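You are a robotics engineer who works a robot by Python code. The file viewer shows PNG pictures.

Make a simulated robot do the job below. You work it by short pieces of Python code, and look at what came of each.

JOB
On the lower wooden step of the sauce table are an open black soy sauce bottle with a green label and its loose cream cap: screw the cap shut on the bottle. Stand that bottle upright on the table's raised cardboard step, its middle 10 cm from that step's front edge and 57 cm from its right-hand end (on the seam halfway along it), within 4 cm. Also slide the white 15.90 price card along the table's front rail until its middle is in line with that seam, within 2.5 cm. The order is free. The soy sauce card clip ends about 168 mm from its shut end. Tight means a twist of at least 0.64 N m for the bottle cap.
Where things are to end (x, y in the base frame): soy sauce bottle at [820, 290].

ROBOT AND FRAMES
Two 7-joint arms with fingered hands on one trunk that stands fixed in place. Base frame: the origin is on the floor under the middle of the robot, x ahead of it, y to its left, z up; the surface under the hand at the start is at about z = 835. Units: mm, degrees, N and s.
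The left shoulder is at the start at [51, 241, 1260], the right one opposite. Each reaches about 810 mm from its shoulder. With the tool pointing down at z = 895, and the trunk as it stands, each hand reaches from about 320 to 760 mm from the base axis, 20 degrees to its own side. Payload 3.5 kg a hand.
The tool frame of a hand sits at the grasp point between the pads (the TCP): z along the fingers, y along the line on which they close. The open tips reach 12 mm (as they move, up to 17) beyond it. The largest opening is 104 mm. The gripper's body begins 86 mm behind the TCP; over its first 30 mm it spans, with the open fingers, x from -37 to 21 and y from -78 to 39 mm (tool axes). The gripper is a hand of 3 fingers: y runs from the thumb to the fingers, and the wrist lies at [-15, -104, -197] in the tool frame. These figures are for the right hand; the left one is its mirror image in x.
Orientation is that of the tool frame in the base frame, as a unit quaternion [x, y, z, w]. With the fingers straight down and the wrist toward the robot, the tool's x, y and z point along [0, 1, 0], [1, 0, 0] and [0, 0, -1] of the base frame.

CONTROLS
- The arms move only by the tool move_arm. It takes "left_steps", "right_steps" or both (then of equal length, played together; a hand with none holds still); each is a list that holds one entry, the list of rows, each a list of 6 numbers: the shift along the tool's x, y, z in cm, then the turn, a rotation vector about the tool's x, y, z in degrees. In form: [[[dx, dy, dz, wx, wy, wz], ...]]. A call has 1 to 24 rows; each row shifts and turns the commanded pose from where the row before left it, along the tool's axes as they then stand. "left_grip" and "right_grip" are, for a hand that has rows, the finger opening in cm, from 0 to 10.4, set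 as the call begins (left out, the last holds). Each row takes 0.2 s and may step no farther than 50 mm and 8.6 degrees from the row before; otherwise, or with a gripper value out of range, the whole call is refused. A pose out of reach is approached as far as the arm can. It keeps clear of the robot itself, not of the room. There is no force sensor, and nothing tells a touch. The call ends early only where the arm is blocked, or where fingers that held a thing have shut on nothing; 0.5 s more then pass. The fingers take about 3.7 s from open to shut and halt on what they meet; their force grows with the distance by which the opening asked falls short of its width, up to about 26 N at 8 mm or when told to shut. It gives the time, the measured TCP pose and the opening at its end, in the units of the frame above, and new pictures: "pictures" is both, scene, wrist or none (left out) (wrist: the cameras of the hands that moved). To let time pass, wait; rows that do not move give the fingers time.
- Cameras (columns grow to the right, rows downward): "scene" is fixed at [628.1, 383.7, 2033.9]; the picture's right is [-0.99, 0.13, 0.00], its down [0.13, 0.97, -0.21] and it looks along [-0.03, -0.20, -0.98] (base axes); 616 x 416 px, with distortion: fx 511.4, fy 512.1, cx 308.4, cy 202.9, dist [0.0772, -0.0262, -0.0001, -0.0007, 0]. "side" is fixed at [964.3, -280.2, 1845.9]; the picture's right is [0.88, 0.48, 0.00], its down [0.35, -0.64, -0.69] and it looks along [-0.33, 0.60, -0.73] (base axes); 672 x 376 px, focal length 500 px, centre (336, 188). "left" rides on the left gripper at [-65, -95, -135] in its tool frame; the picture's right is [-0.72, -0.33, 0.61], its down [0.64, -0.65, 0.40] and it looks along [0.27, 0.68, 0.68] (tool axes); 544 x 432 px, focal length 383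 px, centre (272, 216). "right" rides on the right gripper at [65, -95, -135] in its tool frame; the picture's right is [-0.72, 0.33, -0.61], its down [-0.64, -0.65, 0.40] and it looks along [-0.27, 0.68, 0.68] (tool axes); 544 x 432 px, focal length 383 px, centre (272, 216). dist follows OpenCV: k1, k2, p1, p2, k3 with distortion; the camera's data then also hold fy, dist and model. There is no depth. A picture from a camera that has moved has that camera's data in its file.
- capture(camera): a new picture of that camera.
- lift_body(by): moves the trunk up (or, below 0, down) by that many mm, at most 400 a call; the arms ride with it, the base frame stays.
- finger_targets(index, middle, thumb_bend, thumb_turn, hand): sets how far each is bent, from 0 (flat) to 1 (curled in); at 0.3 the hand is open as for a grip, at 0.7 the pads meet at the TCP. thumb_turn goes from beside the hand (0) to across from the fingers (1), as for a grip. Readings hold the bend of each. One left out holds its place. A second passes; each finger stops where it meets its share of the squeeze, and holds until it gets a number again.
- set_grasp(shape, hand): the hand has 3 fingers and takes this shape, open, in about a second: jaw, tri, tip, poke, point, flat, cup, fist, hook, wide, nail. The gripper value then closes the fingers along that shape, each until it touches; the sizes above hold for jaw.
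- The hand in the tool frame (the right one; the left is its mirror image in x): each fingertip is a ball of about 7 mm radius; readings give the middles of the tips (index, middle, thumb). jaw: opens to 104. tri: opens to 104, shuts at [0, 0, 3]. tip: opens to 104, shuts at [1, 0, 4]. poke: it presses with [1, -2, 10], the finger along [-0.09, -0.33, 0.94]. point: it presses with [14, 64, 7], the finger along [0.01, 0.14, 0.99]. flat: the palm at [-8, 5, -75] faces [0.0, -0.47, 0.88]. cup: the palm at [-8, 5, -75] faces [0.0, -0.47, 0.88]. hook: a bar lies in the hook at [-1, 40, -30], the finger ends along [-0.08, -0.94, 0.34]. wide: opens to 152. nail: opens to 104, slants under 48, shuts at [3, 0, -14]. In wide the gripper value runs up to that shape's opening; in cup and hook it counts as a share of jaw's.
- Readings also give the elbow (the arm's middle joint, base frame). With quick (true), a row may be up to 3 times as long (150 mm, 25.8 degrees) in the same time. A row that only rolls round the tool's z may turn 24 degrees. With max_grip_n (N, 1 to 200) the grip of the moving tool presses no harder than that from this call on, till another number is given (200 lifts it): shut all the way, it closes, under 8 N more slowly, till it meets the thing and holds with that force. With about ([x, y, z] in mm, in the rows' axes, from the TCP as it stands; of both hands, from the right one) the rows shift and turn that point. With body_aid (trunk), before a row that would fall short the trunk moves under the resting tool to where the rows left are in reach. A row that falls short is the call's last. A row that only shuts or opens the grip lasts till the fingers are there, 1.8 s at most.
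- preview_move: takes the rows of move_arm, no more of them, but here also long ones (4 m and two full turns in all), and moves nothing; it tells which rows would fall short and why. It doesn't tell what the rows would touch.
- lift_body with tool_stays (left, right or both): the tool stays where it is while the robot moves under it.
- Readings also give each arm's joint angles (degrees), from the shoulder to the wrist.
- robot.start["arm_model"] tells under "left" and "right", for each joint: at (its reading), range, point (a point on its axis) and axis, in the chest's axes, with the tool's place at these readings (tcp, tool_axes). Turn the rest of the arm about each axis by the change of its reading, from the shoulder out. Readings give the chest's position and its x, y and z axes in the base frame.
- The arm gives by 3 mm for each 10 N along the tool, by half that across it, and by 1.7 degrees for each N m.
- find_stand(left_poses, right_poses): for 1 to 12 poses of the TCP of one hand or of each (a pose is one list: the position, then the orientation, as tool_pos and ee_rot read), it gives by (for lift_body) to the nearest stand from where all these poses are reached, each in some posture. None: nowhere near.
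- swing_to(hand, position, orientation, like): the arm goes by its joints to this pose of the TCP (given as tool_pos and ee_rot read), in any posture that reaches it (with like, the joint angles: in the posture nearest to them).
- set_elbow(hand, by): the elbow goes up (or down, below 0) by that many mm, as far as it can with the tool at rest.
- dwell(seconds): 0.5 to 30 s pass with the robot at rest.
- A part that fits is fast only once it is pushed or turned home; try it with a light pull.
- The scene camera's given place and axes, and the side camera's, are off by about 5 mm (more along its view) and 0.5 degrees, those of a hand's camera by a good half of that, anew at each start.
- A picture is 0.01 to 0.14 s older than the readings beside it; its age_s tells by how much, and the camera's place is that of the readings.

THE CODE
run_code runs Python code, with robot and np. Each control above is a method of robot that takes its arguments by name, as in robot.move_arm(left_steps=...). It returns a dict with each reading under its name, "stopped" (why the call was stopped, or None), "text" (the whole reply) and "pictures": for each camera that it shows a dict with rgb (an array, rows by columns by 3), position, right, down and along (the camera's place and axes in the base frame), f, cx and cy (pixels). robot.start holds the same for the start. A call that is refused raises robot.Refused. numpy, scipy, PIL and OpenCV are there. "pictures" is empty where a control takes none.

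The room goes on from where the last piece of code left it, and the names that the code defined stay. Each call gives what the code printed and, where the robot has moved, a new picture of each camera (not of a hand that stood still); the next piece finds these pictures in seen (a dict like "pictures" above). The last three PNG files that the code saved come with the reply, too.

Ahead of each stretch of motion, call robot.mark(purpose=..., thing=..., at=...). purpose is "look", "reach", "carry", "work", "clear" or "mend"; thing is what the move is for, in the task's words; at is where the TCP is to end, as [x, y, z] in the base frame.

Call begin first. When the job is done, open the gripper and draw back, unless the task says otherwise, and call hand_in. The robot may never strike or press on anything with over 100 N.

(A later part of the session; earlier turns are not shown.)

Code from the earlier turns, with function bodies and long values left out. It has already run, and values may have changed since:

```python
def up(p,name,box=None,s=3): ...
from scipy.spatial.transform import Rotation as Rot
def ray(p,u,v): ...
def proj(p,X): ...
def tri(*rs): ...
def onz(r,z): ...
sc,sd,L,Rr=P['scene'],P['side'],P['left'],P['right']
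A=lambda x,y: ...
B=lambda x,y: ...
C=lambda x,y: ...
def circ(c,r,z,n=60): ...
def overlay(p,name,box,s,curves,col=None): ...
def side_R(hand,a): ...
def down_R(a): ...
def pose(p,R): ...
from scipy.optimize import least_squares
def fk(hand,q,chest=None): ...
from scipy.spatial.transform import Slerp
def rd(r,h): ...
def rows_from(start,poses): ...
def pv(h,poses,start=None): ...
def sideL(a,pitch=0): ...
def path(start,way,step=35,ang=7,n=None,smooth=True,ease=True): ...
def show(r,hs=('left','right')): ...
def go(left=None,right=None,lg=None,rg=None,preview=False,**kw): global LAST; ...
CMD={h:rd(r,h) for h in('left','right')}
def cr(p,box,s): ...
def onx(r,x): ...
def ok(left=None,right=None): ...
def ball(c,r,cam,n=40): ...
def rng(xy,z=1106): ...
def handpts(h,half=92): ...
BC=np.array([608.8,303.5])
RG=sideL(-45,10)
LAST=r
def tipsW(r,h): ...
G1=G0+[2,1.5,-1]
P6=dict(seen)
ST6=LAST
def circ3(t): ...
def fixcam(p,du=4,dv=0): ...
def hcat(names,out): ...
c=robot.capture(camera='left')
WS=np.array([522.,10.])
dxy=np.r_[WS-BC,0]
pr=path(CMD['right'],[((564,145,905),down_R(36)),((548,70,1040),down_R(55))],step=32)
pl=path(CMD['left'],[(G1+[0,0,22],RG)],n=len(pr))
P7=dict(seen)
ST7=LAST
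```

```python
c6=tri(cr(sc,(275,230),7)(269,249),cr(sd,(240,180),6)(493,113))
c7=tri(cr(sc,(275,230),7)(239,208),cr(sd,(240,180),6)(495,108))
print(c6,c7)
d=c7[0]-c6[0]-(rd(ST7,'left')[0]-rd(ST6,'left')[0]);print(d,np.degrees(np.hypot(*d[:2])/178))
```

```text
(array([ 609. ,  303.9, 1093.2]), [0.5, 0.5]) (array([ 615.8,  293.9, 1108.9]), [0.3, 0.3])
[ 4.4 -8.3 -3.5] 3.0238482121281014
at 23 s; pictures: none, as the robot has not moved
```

```python
def timed(start,way,ts,n):
    """way points at row numbers ts (last = n), shape-preserving interpolation"""
    from scipy.interpolate import PchipInterpolator
    ps=np.array([start[0]]+[np.array(w[0],float) for w in way]);Rs=Rot.from_matrix([start[1]]+[w[1] for w in way])
    t=np.r_[0,ts];s=np.clip(np.arange(1,n+1),0,t[-1])
    return list(zip(PchipInterpolator(t,ps)(s),Slerp(t,Rs)(s).as_matrix()))
sm=lambda u:np.clip(u,0,1)**2*(3-2*np.clip(u,0,1))
n=18
pl=[(G1+dxy*sm(i/15)+[0,0,22+4*sm(i/3)-26.5*sm((i-12)/6)],RG) for i in range(1,n+1)]
pr=timed(CMD['right'],[((532,-15,1125),down_R(85)),((525,-58,1155),down_R(118))],[6,13],n)
for i,(a,b) in enumerate(zip(pl,pr)):
    W=b[0]+handpts('right',50)@b[1].T;c=a[0][:2]-G1[:2]+BC+[7,-10]
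    print(i,a[0].round(0),b[0].round(0),np.linalg.norm(W[:,:2]-c,axis=1).min().round(0))
print(ok(left=pl,right=pr))
print(pv('right',pr[:14]+[((522,10,1140),down_R(128)),((522,10,1112),down_R(130))]))
```

```text
0 [620. 291. 937.] [ 545.   52. 1058.] 181.0
1 [617. 280. 939.] [ 541.   36. 1076.] 187.0
2 [612. 264. 940.] [ 539.   21. 1092.] 186.0
3 [606. 243. 940.] [ 536.    7. 1105.] 180.0
4 [599. 218. 940.] [ 534.   -5. 1117.] 165.0
5 [591. 191. 940.] [ 532.  -15. 1125.] 145.0
6 [582. 162. 940.] [ 531.  -24. 1132.] 123.0
7 [574. 133. 940.] [ 529.  -32. 1138.] 101.0
8 [565. 104. 940.] [ 528.  -39. 1143.] 79.0
9 [557.  77. 940.] [ 527.  -46. 1148.] 59.0
10 [550.  52. 940.] [ 526.  -51. 1152.] 42.0
11 [544.  31. 940.] [ 525.  -55. 1154.] 29.0
12 [539.  15. 938.] [ 525.  -58. 1155.] 21.0
13 [536.   5. 933.] [ 525.  -58. 1155.] 14.0
14 [535.   1. 927.] [ 525.  -58. 1155.] 12.0
15 [535.   1. 920.] [ 525.  -58. 1155.] 12.0
16 [535.   1. 915.] [ 525.  -58. 1155.] 12.0
17 [535.   1. 914.] [ 525.  -58. 1155.] 12.0
True
every row is in reach
right fingertips at the last pose, as now bent (base frame): [[505.0, 20.0, 1107.0], [516.0, 34.0, 1107.0], [538.0, -8.0, 1108.0]]
at 23 s; pictures: scene, side
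```

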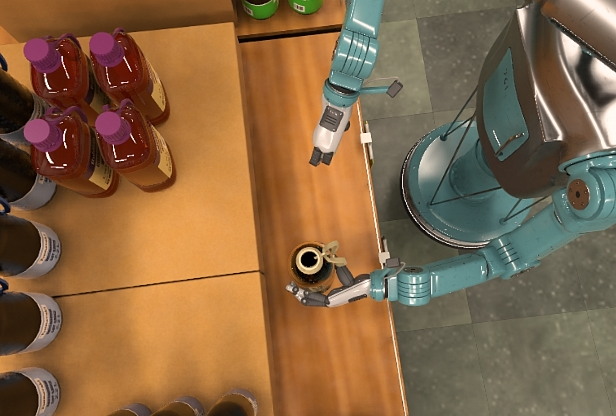

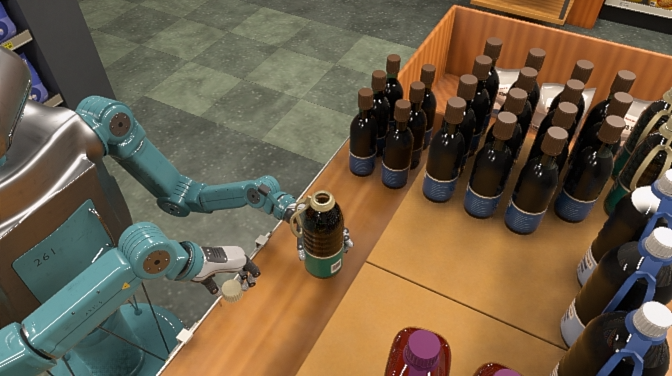

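```python
pr=timed(CMD['right'],[((532,-18,1128),down_R(85)),((526,-62,1160),down_R(120))],[6,13],n)
if ok(left=pl,right=pr):
    r=go(left=pl,right=pr,pictures='both');P8=dict(r['pictures']);ST8=r;print(P8.keys())
    up(P8['scene'],'t1.png',(275,60,385,170),7);up(P8['side'],'t2.png',(130,220,300,376),5);hcat(['t1.png','t2.png'],'a.png')
    up(P8['right'],'b.png',(100,120,340,390),4)
```

```text
t 26.7 stopped None chest [66.2, 0.3, 1142.9]
left [531.9   1.1 917. ] err [-2.7  0.2  3.5] rot err [-0.16  0.25  0.12] w 85.2 bend [0.34, 0.41, 0.37, 0.98] 
  tips [[-4.1, 54.4, 3.7], [12.3, 45.1, 4.5], [-0.9, -51.9, 3.2]] q [18.8, 9.0, -46.0, 116.6, -44.2, -54.2, 134.5] elbow [148.0, 267.4, 842.2]
right [ 527.3  -63.  1159.9] err [ 1.3 -1.  -0.1] rot err [-0.28  0.16 -0.2 ] w 27.4 bend [0.61, 0.59, 0.58, 1.0] 
  tips [[7.4, 19.1, 4.4], [-11.0, 20.9, 3.6], [0.2, -24.3, 2.8]] q [116.2, 9.8, -68.3, 44.2, 122.5, -108.9, -68.1] elbow [373.6, -268.7, 1230.3]
{"left joints allow a turn about the tool's z of": [340.0, -50.0], "right joints allow a turn about the tool's z of": [210.0, -10.0]}
dict_keys(['scene', 'right', 'left'])
Traceback (most recent call last):
  File "code25", line 5, in <module>
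    up(P8['scene'],'t1.png',(275,60,385,170),7);up(P8['side'],'t2.png',(130,220,300,376),5);hcat(['t1.png','t2.png'],'a.png')
                                                   ~~^^^^^^^^
KeyError: 'side'
at 27 s; pictures: scene, right, left, side, t1.png
```

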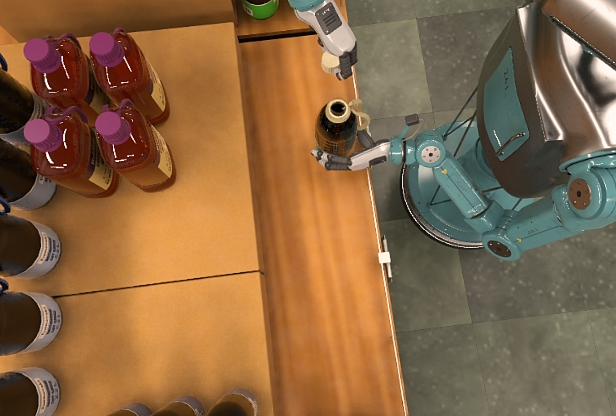

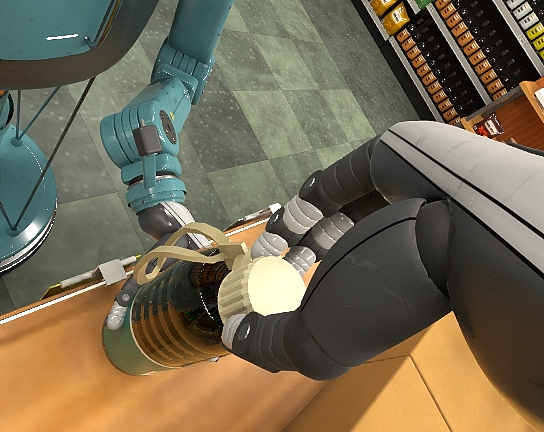

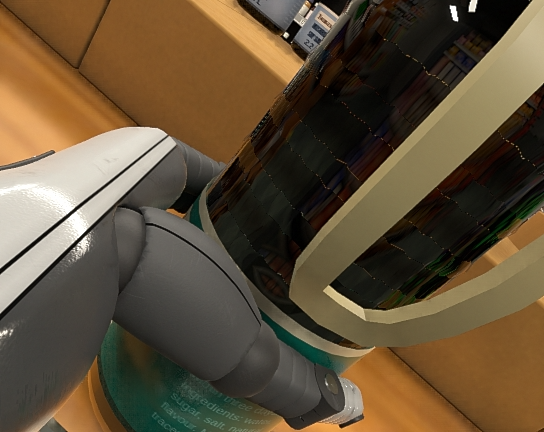

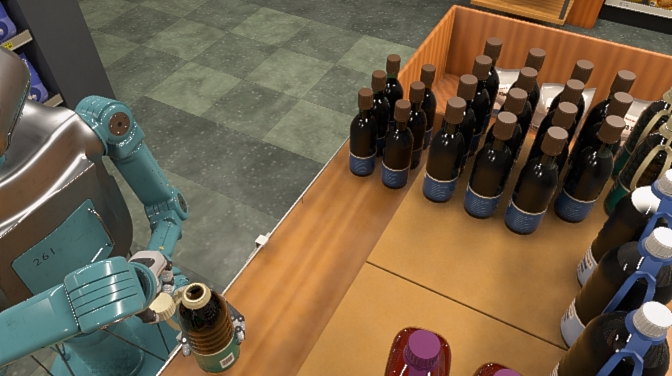

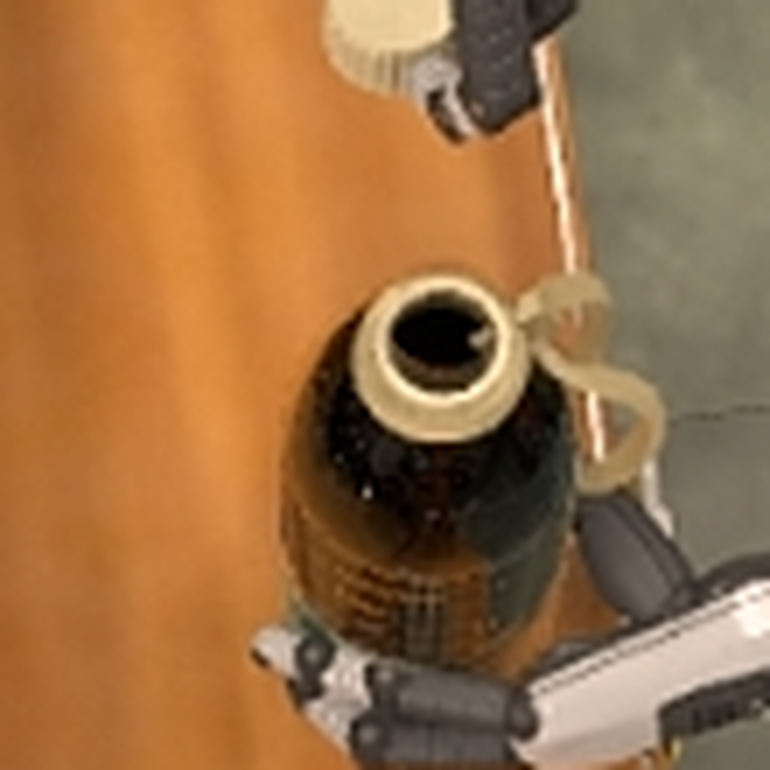

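```python
P8=dict(seen)
def avg(cam,n=6):
    ps=[robot.capture(camera=cam)['pictures'][cam] for _ in range(n)]
    q=dict(ps[0]);q['rgb']=np.mean([np.asarray(p['rgb'],float) for p in ps],0).round();return q
P8={k:avg(k) for k in('scene','side','right')}
up(P8['scene'],'a.png',(305,40,375,135),12);up(P8['side'],'b.png',(135,270,255,376),10)
up(P8['right'],'c.png',(90,200,330,390),5)
```

```text
at 27 s; pictures: a.png, b.png, c.png
```

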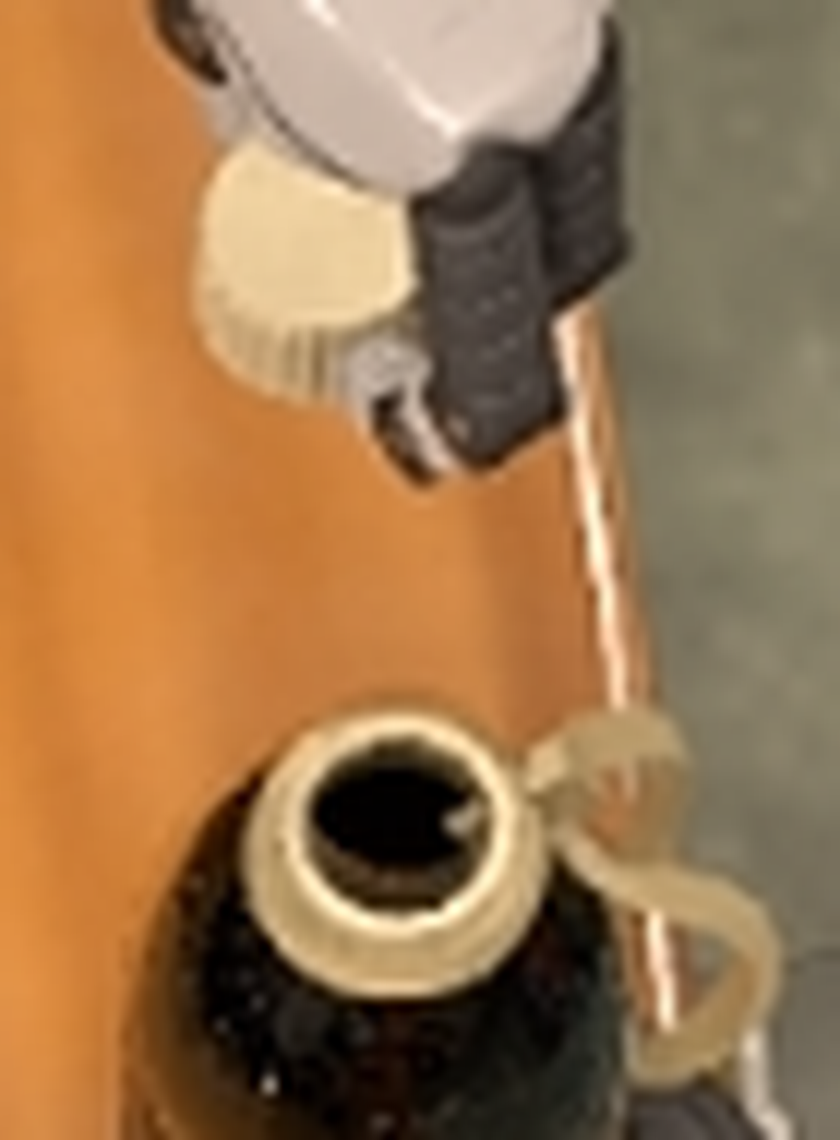

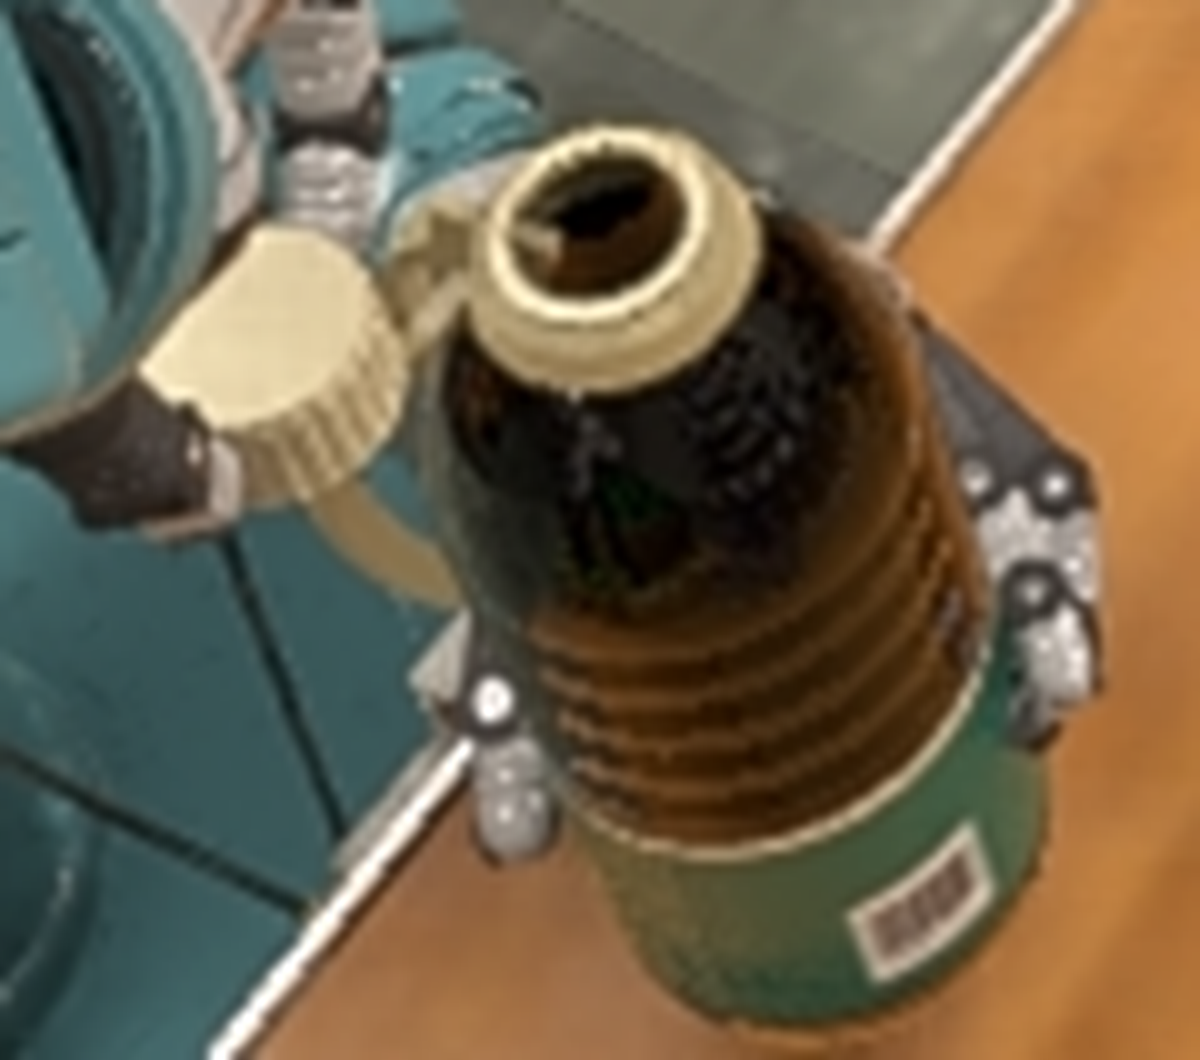

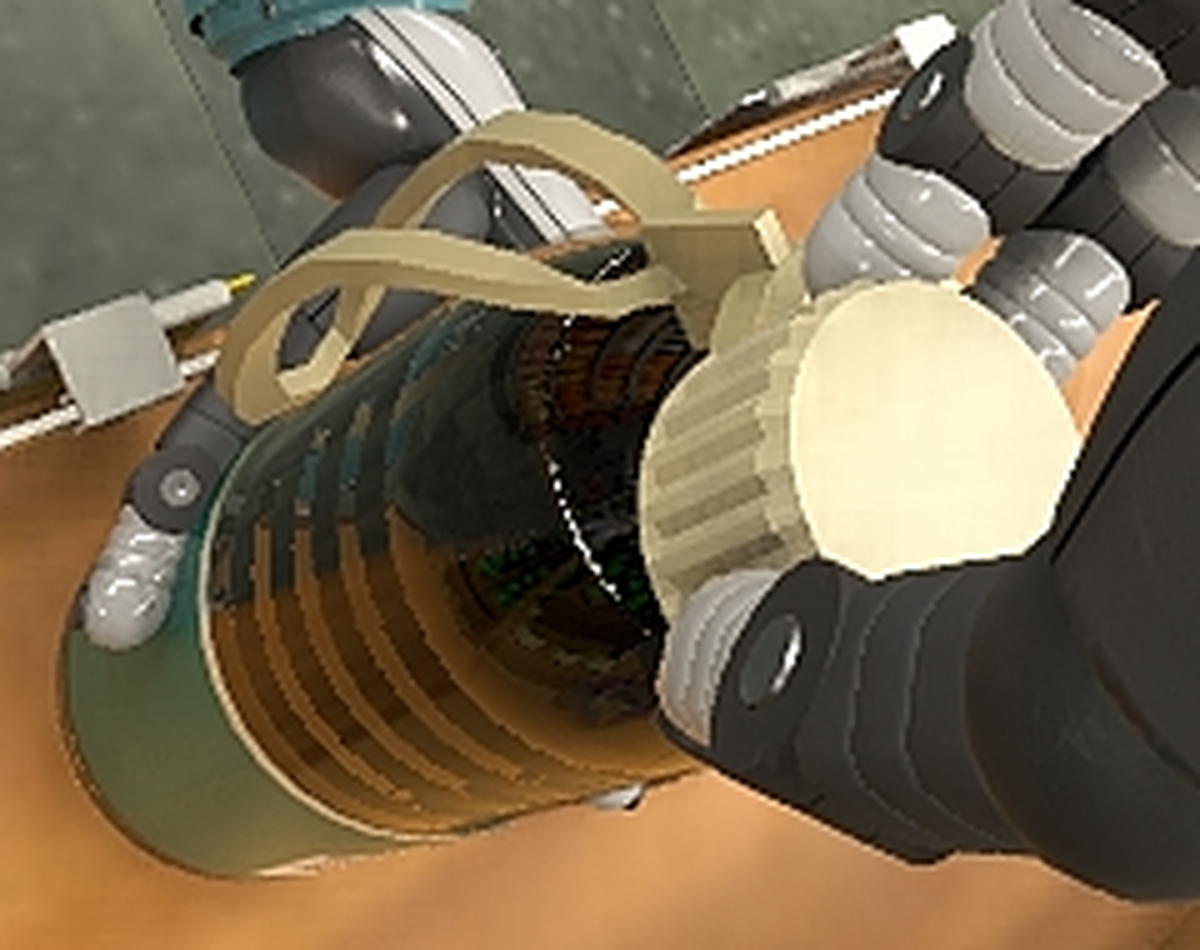

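```python
A8=cr(sc,(305,40),12);B8=cr(sd,(135,270),10)
col=tri(A8(399,823),B8(600,224));cap=tri(A8(309,228),B8(256,328));print(col,cap)
p,R=rd(ST8,'right');print('cap top in tool',R.T@(cap[0]-p))
print('collar rel left tcp now',col[0]-rd(ST8,'left')[0],'before',c6[0]-rd(ST6,'left')[0])
c=col[0];k=cap[0]
cur=[circ(c,17.5,c[2]),circ(k,17,k[2]),circ(k,18.3,k[2]-22),circ(c,45,943),circ(c,45,853)]
overlay(P8['scene'],'a.png',(305,40,375,165),9,cur);overlay(P8['side'],'b.png',(135,270,255,376),10,cur)
overlay(P8['right'],'c.png',(90,200,330,390),5,cur)
```

```text
(array([ 522.7,    8.2, 1091. ]), [1.4, 1.4]) (array([ 531. ,  -59.7, 1163.9]), [1.1, 1.1])
cap top in tool [-4.83103272  1.01373851 -4.02659373]
collar rel left tcp now [ -9.2   7.1 174. ] before [-10.3   9.5 177.6]
at 27 s; pictures: a.png, b.png, c.png
```

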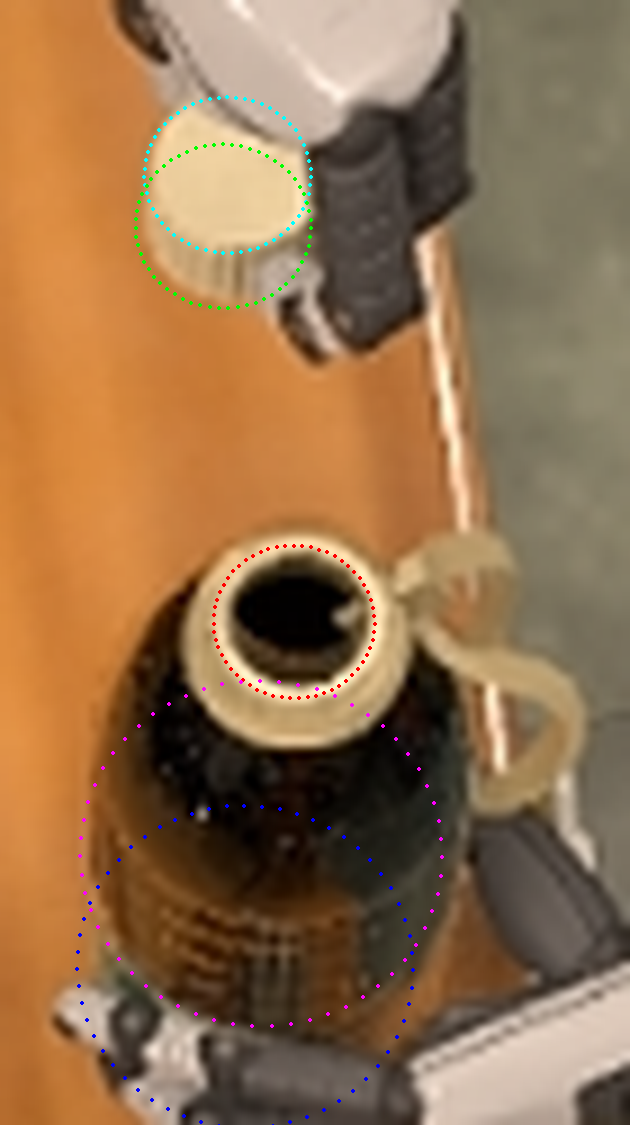

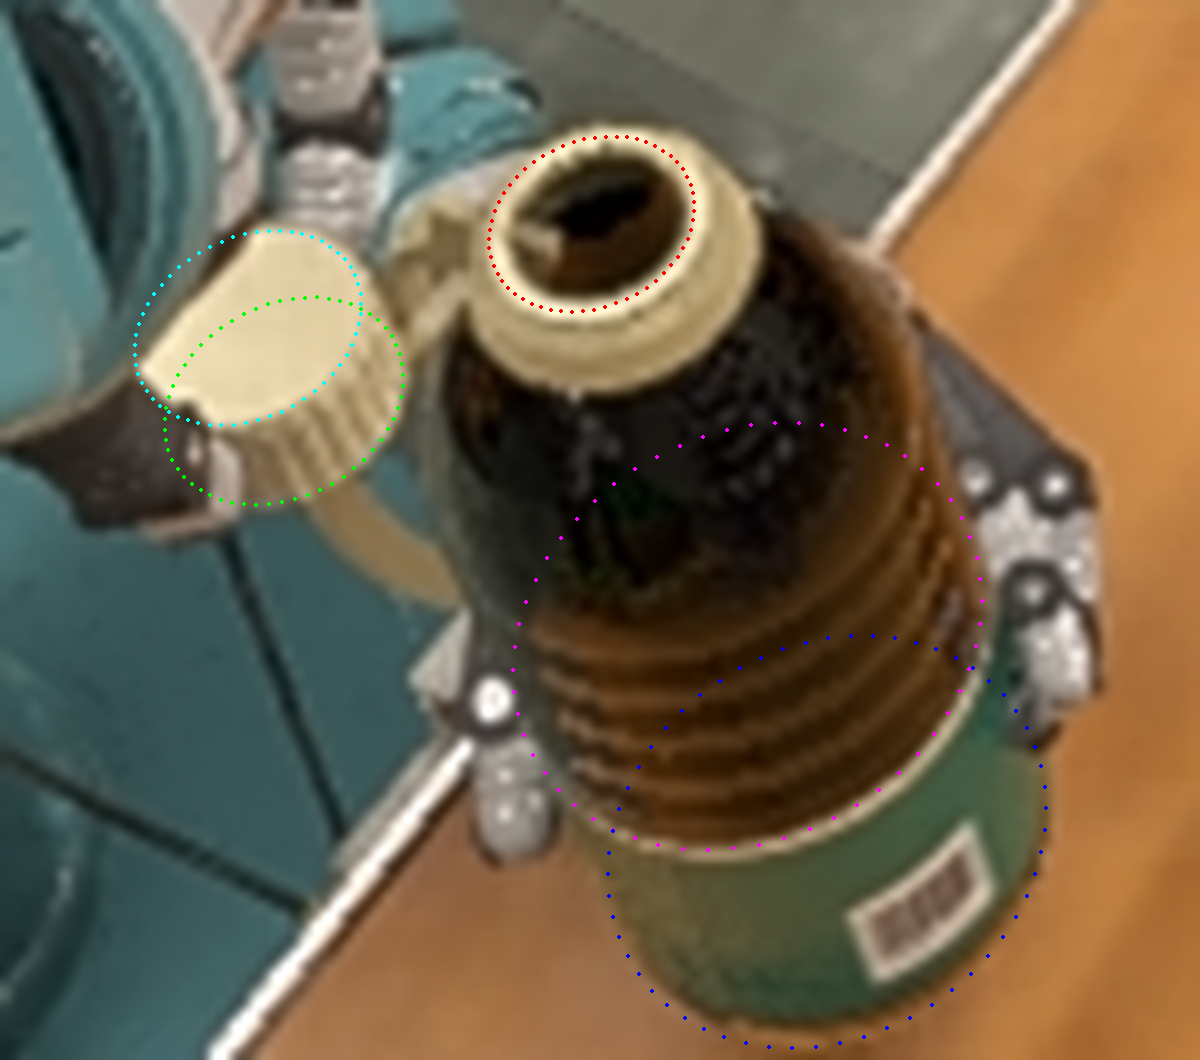

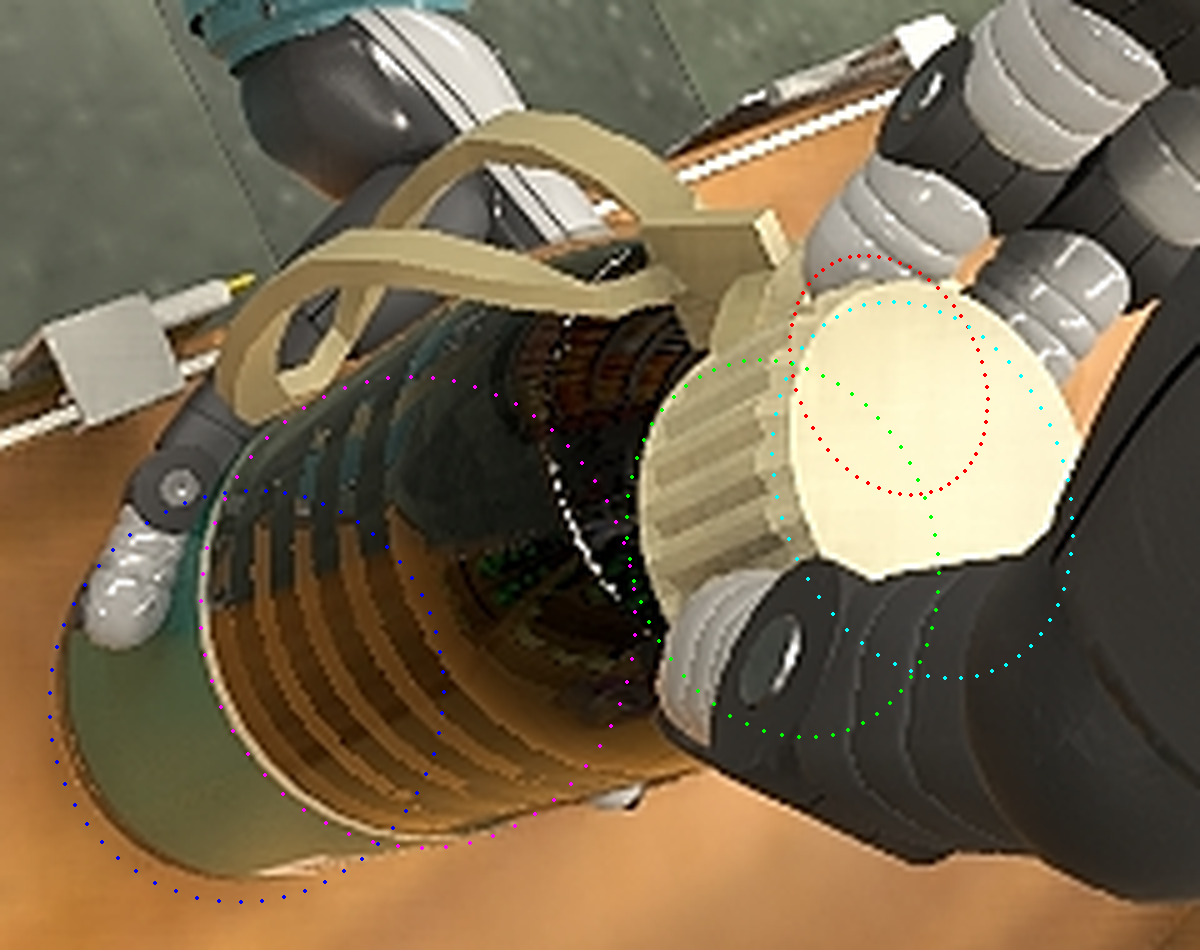

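```python
capoff=np.array([-4.7,0,0])
AX=(CMD['right'][0]+CMD['right'][1]@capoff+(col[0]-cap[0]))[:2];print(AX)
def cp(a,z,ax=None,off=None):
    R=down_R(a);return (np.r_[AX if ax is None else ax,z]-R@(capoff if off is None else off),R)
robot.mark(purpose='carry',thing='cream cap onto the bottle neck',at=[float(v) for v in cp(128,1113)[0].round()])
pr=timed(CMD['right'],[(cp(126,1150)[0]+[1,-12,0],down_R(126)),cp(128,1133)],[3,6],6)
if ok(right=pr):
    r=go(right=pr);ST9=r
    P9={k:avg(k,4) for k in('scene','side','right')}
    up(P9['scene'],'a.png',(305,55,375,135),12);up(P9['side'],'b.png',(135,250,255,356),8)
    up(P9['right'],'c.png',(150,230,330,400),6)
```

```text
[521.7703194   8.25     ]
t 28.9 stopped None chest [66.2, 0.3, 1142.9]
right [ 518.     4.2 1134.2] err [-0.1 -1.2  1.2] rot err [ 0.07  0.15 -0.3 ] w 27.4 bend [0.61, 0.59, 0.58, 1.0] 
  tips [[7.4, 19.1, 4.4], [-11.0, 20.9, 3.6], [0.2, -24.3, 2.8]] q [114.5, -1.6, -67.6, 36.0, 120.0, -108.7, -74.3] elbow [375.1, -207.4, 1223.4]
{"right joints allow a turn about the tool's z of": [210.0, 0.0]}
at 29 s; pictures: scene, right, side, a.png, b.png, c.png
```

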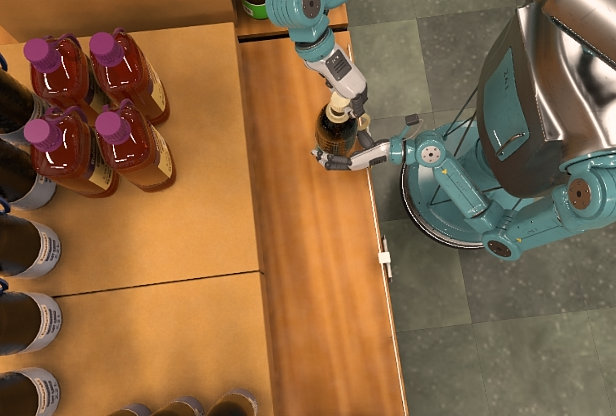

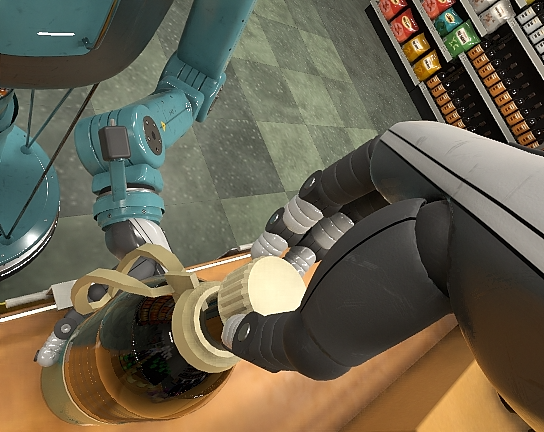

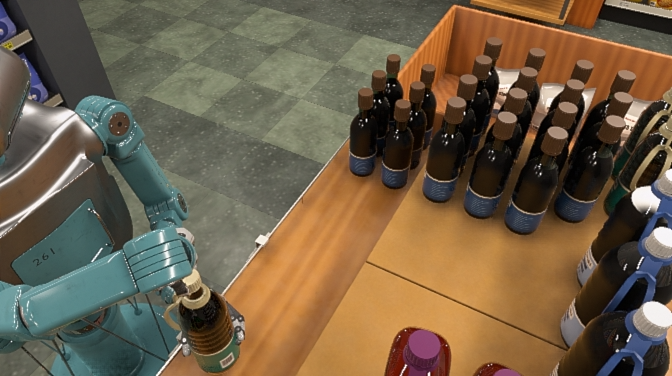

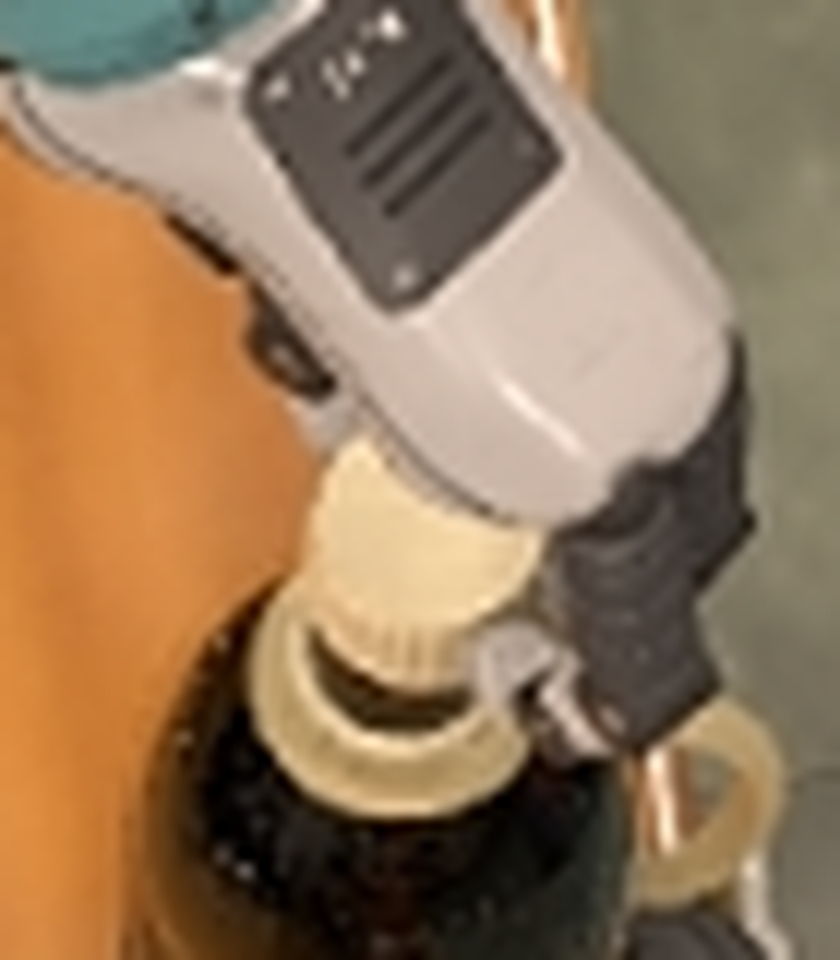

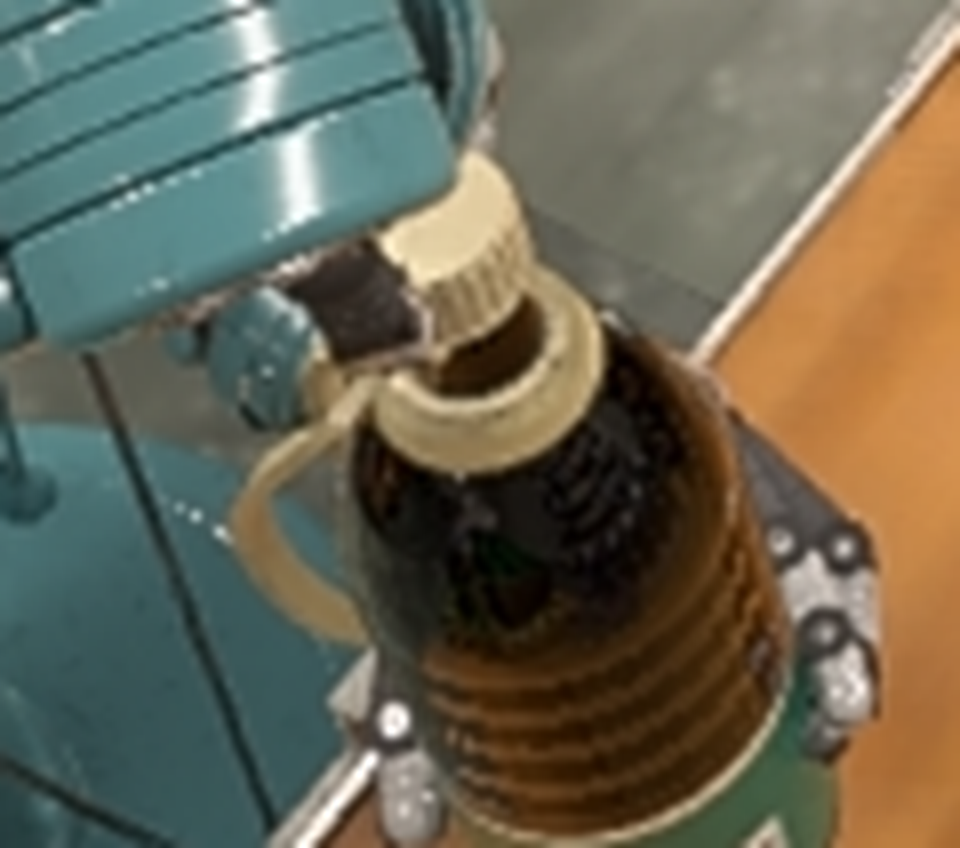

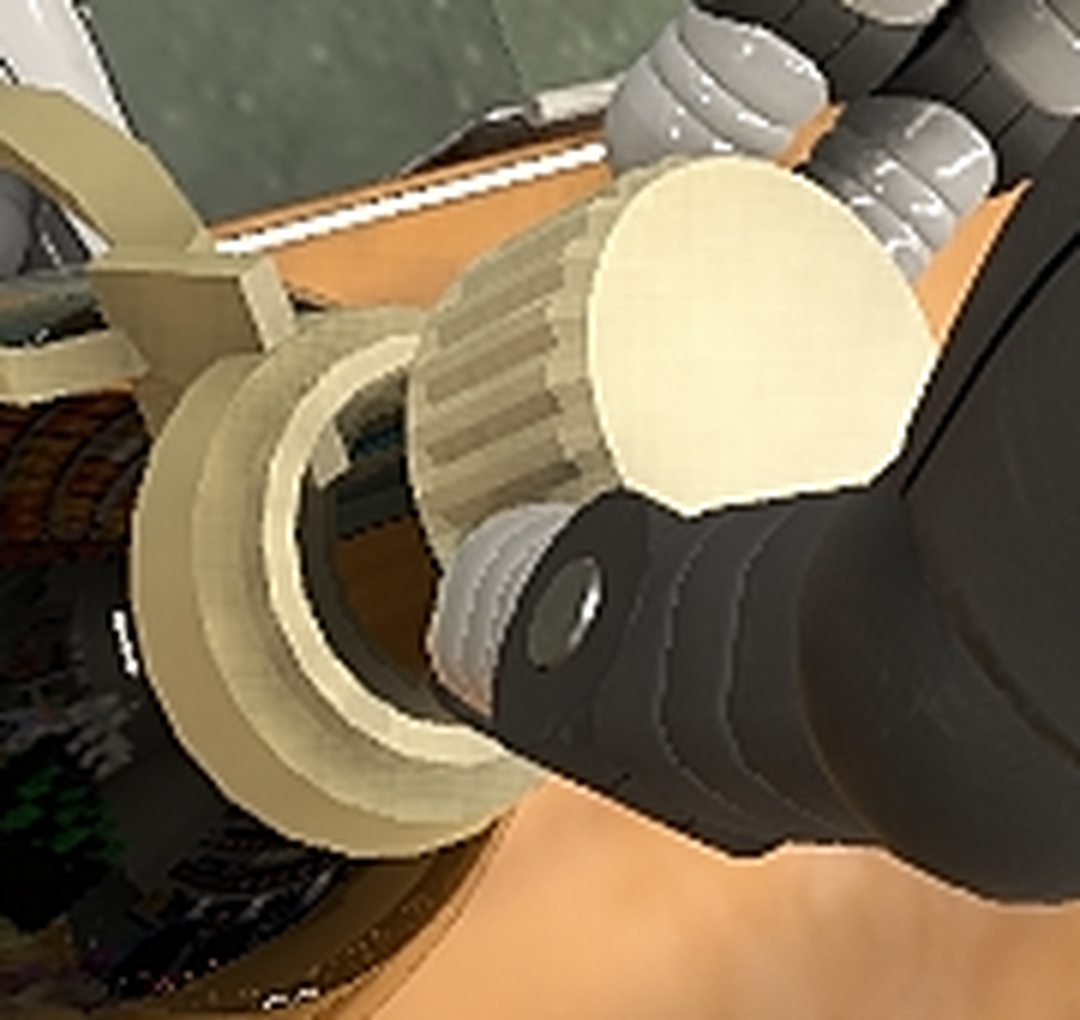

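```python
C9=cr(P9['right'],(150,230),6)
def fitc(rays,z):
    q=np.array([o+d*(z-o[2])/d[2] for o,d in rays])[:,:2]
    f=lambda v:np.linalg.norm(q-v[:2],axis=1)-v[2]
    s=least_squares(f,np.r_[q.mean(0),18]);return s.x.round(2),np.abs(s.fun).max().round(2)
ct=[C9(*q) for q in [(722,155),(660,173),(612,228),(589,310),(593,400),(622,482),(800,178),(870,238),(933,338)]]
co=[C9(*q) for q in [(405,335),(335,364),(285,430),(263,520),(278,610),(325,690),(395,748),(470,765)]]
for dz in(-2,0,2): print(dz,fitc(ct,1138.2+dz),fitc(co,1091+dz))
A9=cr(sc,(305,55),12);B9=cr(sd,(135,250),8)
p9,R9=rd(ST9,'right');k=p9+R9@np.array([-4.83,1.0,-4.0]);print(k)
c=col[0]
cur=[circ(c,17.5,c[2]),circ(c,17,k[2]),circ(c,18.3,k[2]-22)]
overlay(P9['scene'],'t1.png',(315,80,365,130),16,cur);overlay(P9['side'],'t2.png',(165,260,215,310),16,cur);hcat(['t1.png','t2.png'],'a.png')
```

```text
-2 (array([520.35,  12.47,  17.72]), np.float64(0.4)) (array([522.14,  12.41,  19.24]), np.float64(0.21))
0 (array([520.42,  10.62,  17.45]), np.float64(0.39)) (array([522.16,  11.05,  19.02]), np.float64(0.2))
2 (array([520.48,   8.76,  17.18]), np.float64(0.39)) (array([522.19,   9.68,  18.81]), np.float64(0.2))
[ 521.21999787    7.94011925 1138.19650119]
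at 29 s; pictures: a.png
```

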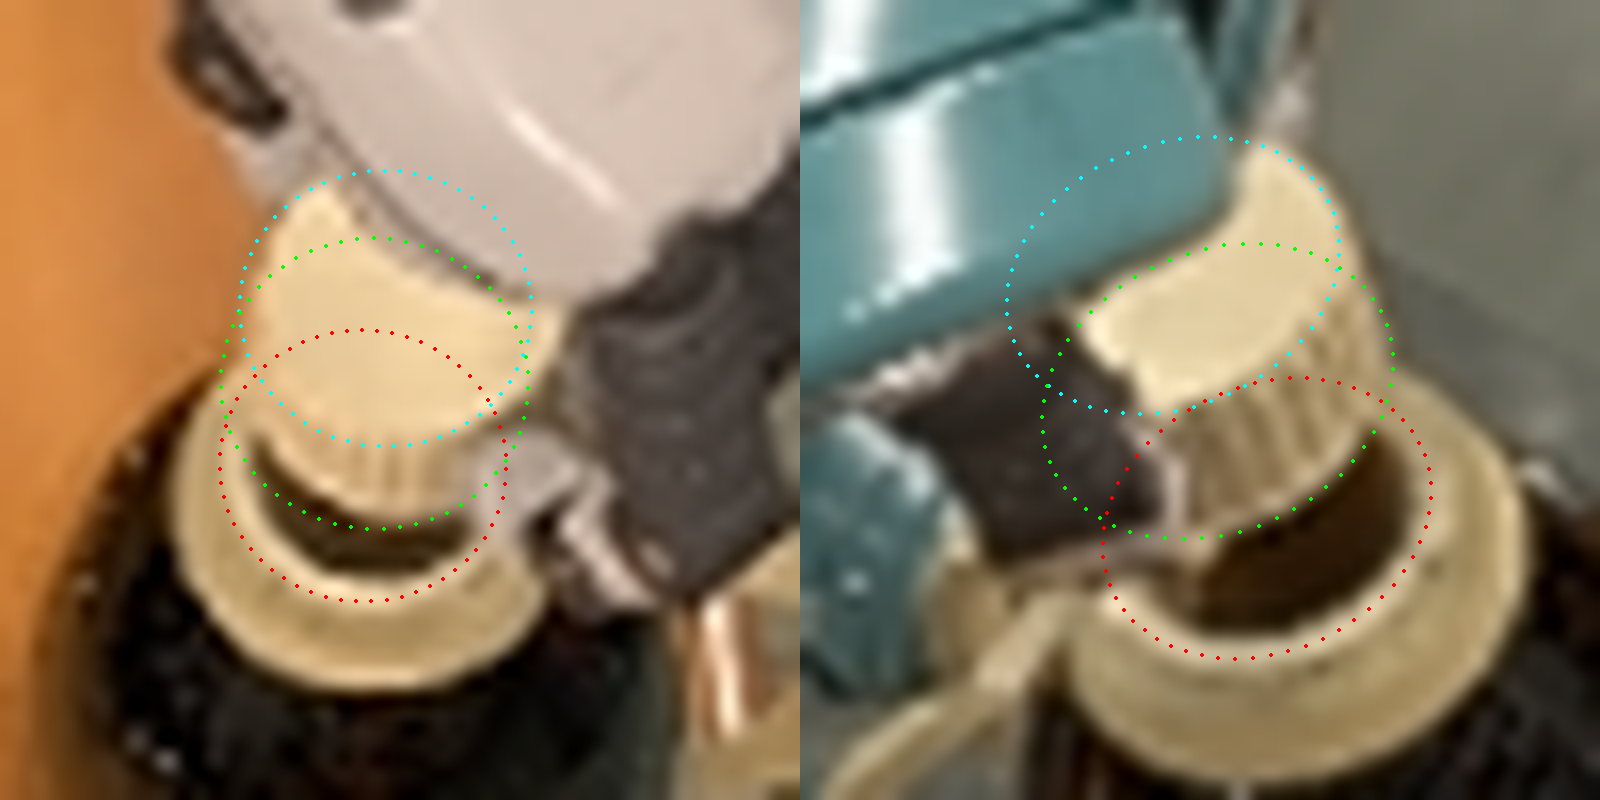

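```python
AX=AX+[1.7,0.4]
pr=[cp(128,z) for z in (1128,1122,1117,1114,1112)]
r=go(right=pr);ST10=r;show(r,['left'])
P10={k:avg(k,3) for k in('scene','side','right')}
def views(P):
    up(P['scene'],'t1.png',(305,70,375,150),9);up(P['side'],'t2.png',(155,255,235,335),9);hcat(['t1.png','t2.png'],'a.png')
    up(P['right'],'c.png',(150,230,330,400),6)
views(P10)
```

```text
t 30.3 stopped None chest [67.3, -0.3, 1140.3]
right [ 519.4    6.2 1113.8] err [-0.4  0.4  1.8] rot err [0.03 0.25 0.17] w 27.4 bend [0.61, 0.59, 0.58, 1.0] 
  tips [[7.4, 19.1, 4.4], [-11.0, 20.9, 3.6], [0.9, -24.1, 3.3]] q [113.8, 0.0, -73.0, 38.9, 124.0, -105.4, -75.6] elbow [376.1, -210.9, 1213.0]
{"right joints allow a turn about the tool's z of": [210.0, -10.0]}
t 30.3 stopped None chest [67.3, -0.3, 1140.3]
left [531.8   1.2 916.9] err [-2.8  0.3  3.4] rot err [-0.22  0.54  0.11] w 90.7 bend [0.3, 0.4, 0.36, 0.99] 
  tips [[-4.9, 57.8, 3.0], [11.0, 45.3, 4.9], [1.3, -53.1, 2.7]] q [18.9, 8.9, -45.9, 117.0, -43.6, -54.6, 134.1] elbow [147.1, 266.9, 842.8]
at 30 s; pictures: scene, right, left, side, a.png, c.png
```

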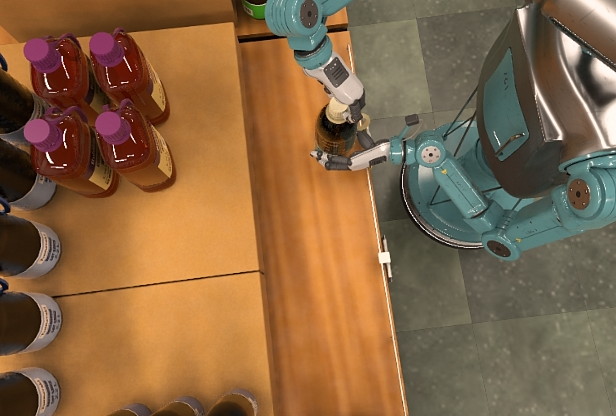

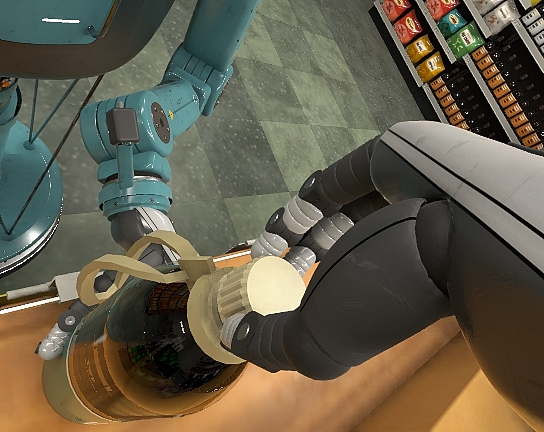

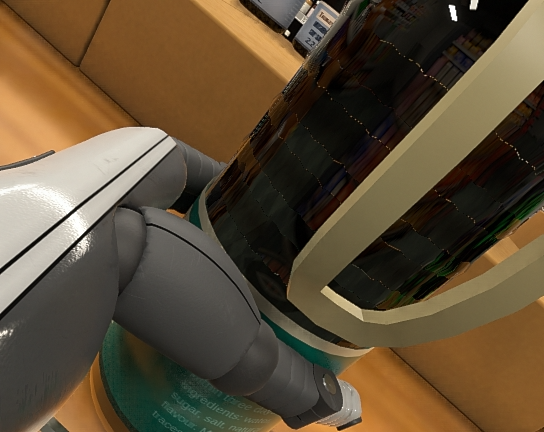

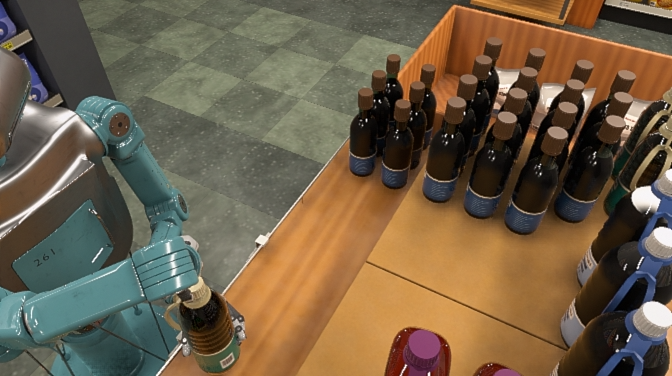

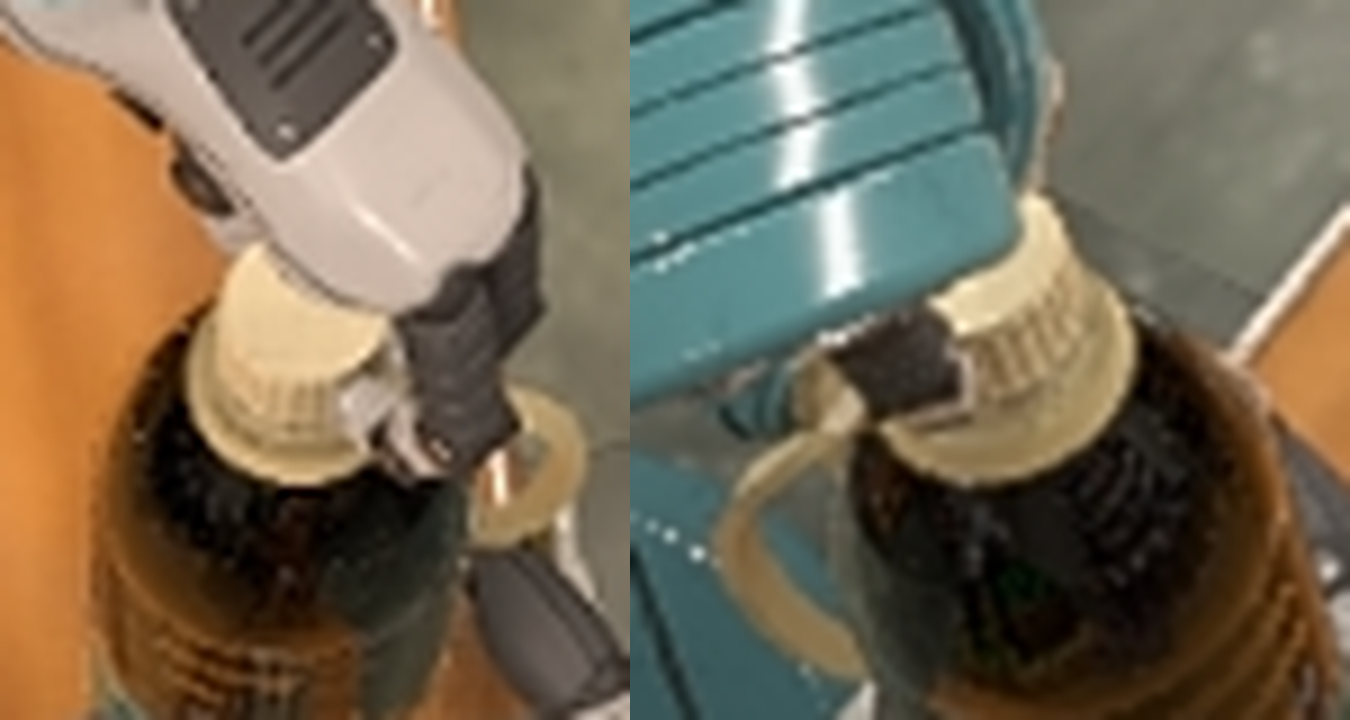

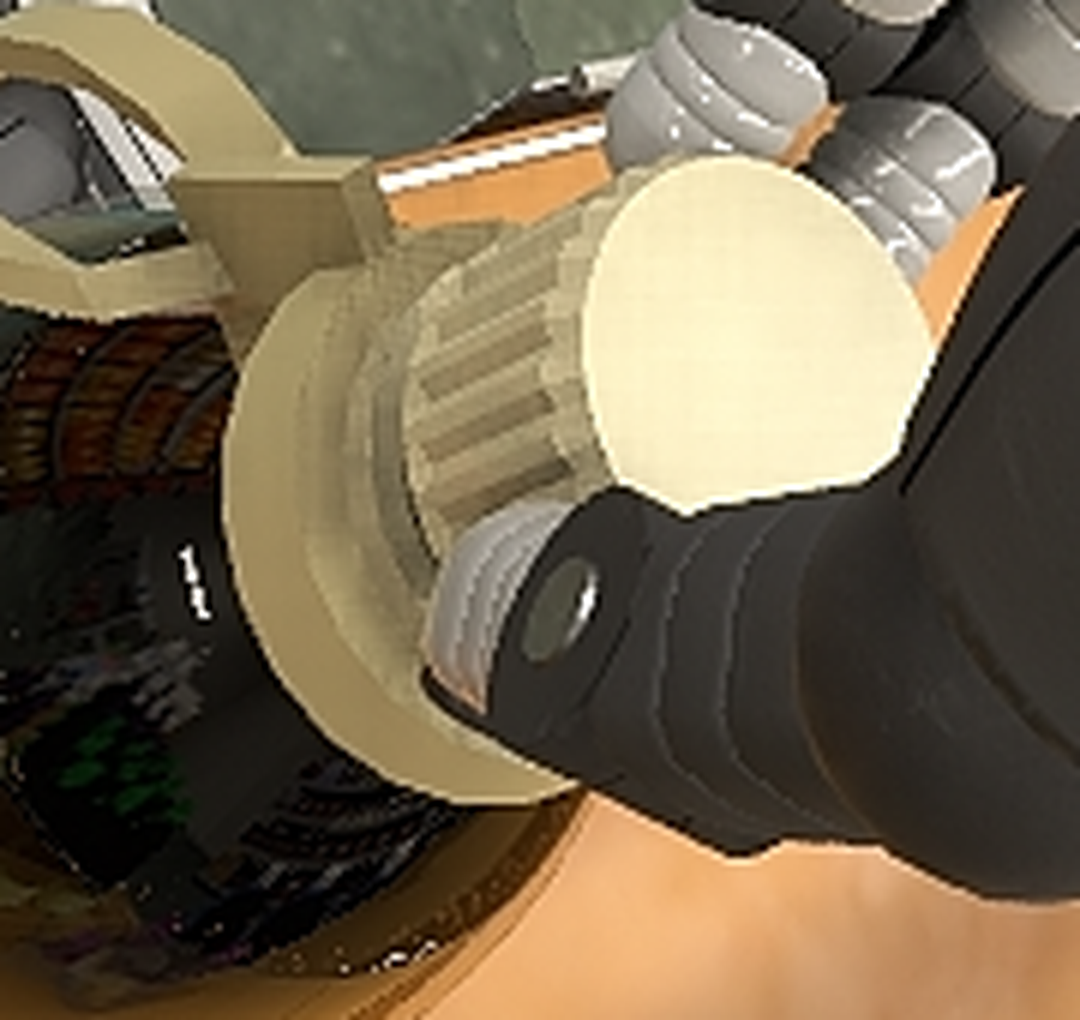

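```python
robot.mark(purpose='work',thing='cream cap: screw it clockwise',at=[float(v) for v in cp(-74,1108)[0].round()])
pr=[cp(128-8.45*i,1110.5-2.0*i/24) for i in range(1,25)]
if ok(right=pr):
    r=go(right=pr);ST11=r;show(r,['left'])
    P11={k:avg(k,3) for k in('scene','side','right')};views(P11)
```

```text
t 35.5 stopped None chest [66.7, -0.6, 1143.0]
right [ 528.5    9.1 1109.4] err [ 0.5 -0.8  0.9] rot err [-0.03  0.23  0.2 ] w 26.8 bend [0.63, 0.6, 0.57, 1.0] 
  tips [[7.6, 17.8, 2.9], [-9.9, 21.2, 3.9], [0.9, -24.1, 3.3]] q [133.7, -17.9, -111.3, 46.8, 105.3, -115.6, 126.5] elbow [322.6, -122.6, 1281.6]
{"right joints allow a turn about the tool's z of": [0.0, -200.0]}
t 35.5 stopped None chest [66.7, -0.6, 1143.0]
left [5.321e+02 8.000e-01 9.155e+02] err [-2.5 -0.1  2. ] rot err [-0.09  0.39  0.28] w 89.7 bend [0.31, 0.4, 0.37, 0.98] 
  tips [[-5.5, 58.2, 2.9], [11.4, 45.1, 5.1], [1.2, -51.9, 3.3]] q [18.8, 8.9, -45.9, 116.7, -43.9, -54.4, 134.3] elbow [150.1, 265.4, 844.7]
at 36 s; pictures: scene, right, side, a.png, c.png
```

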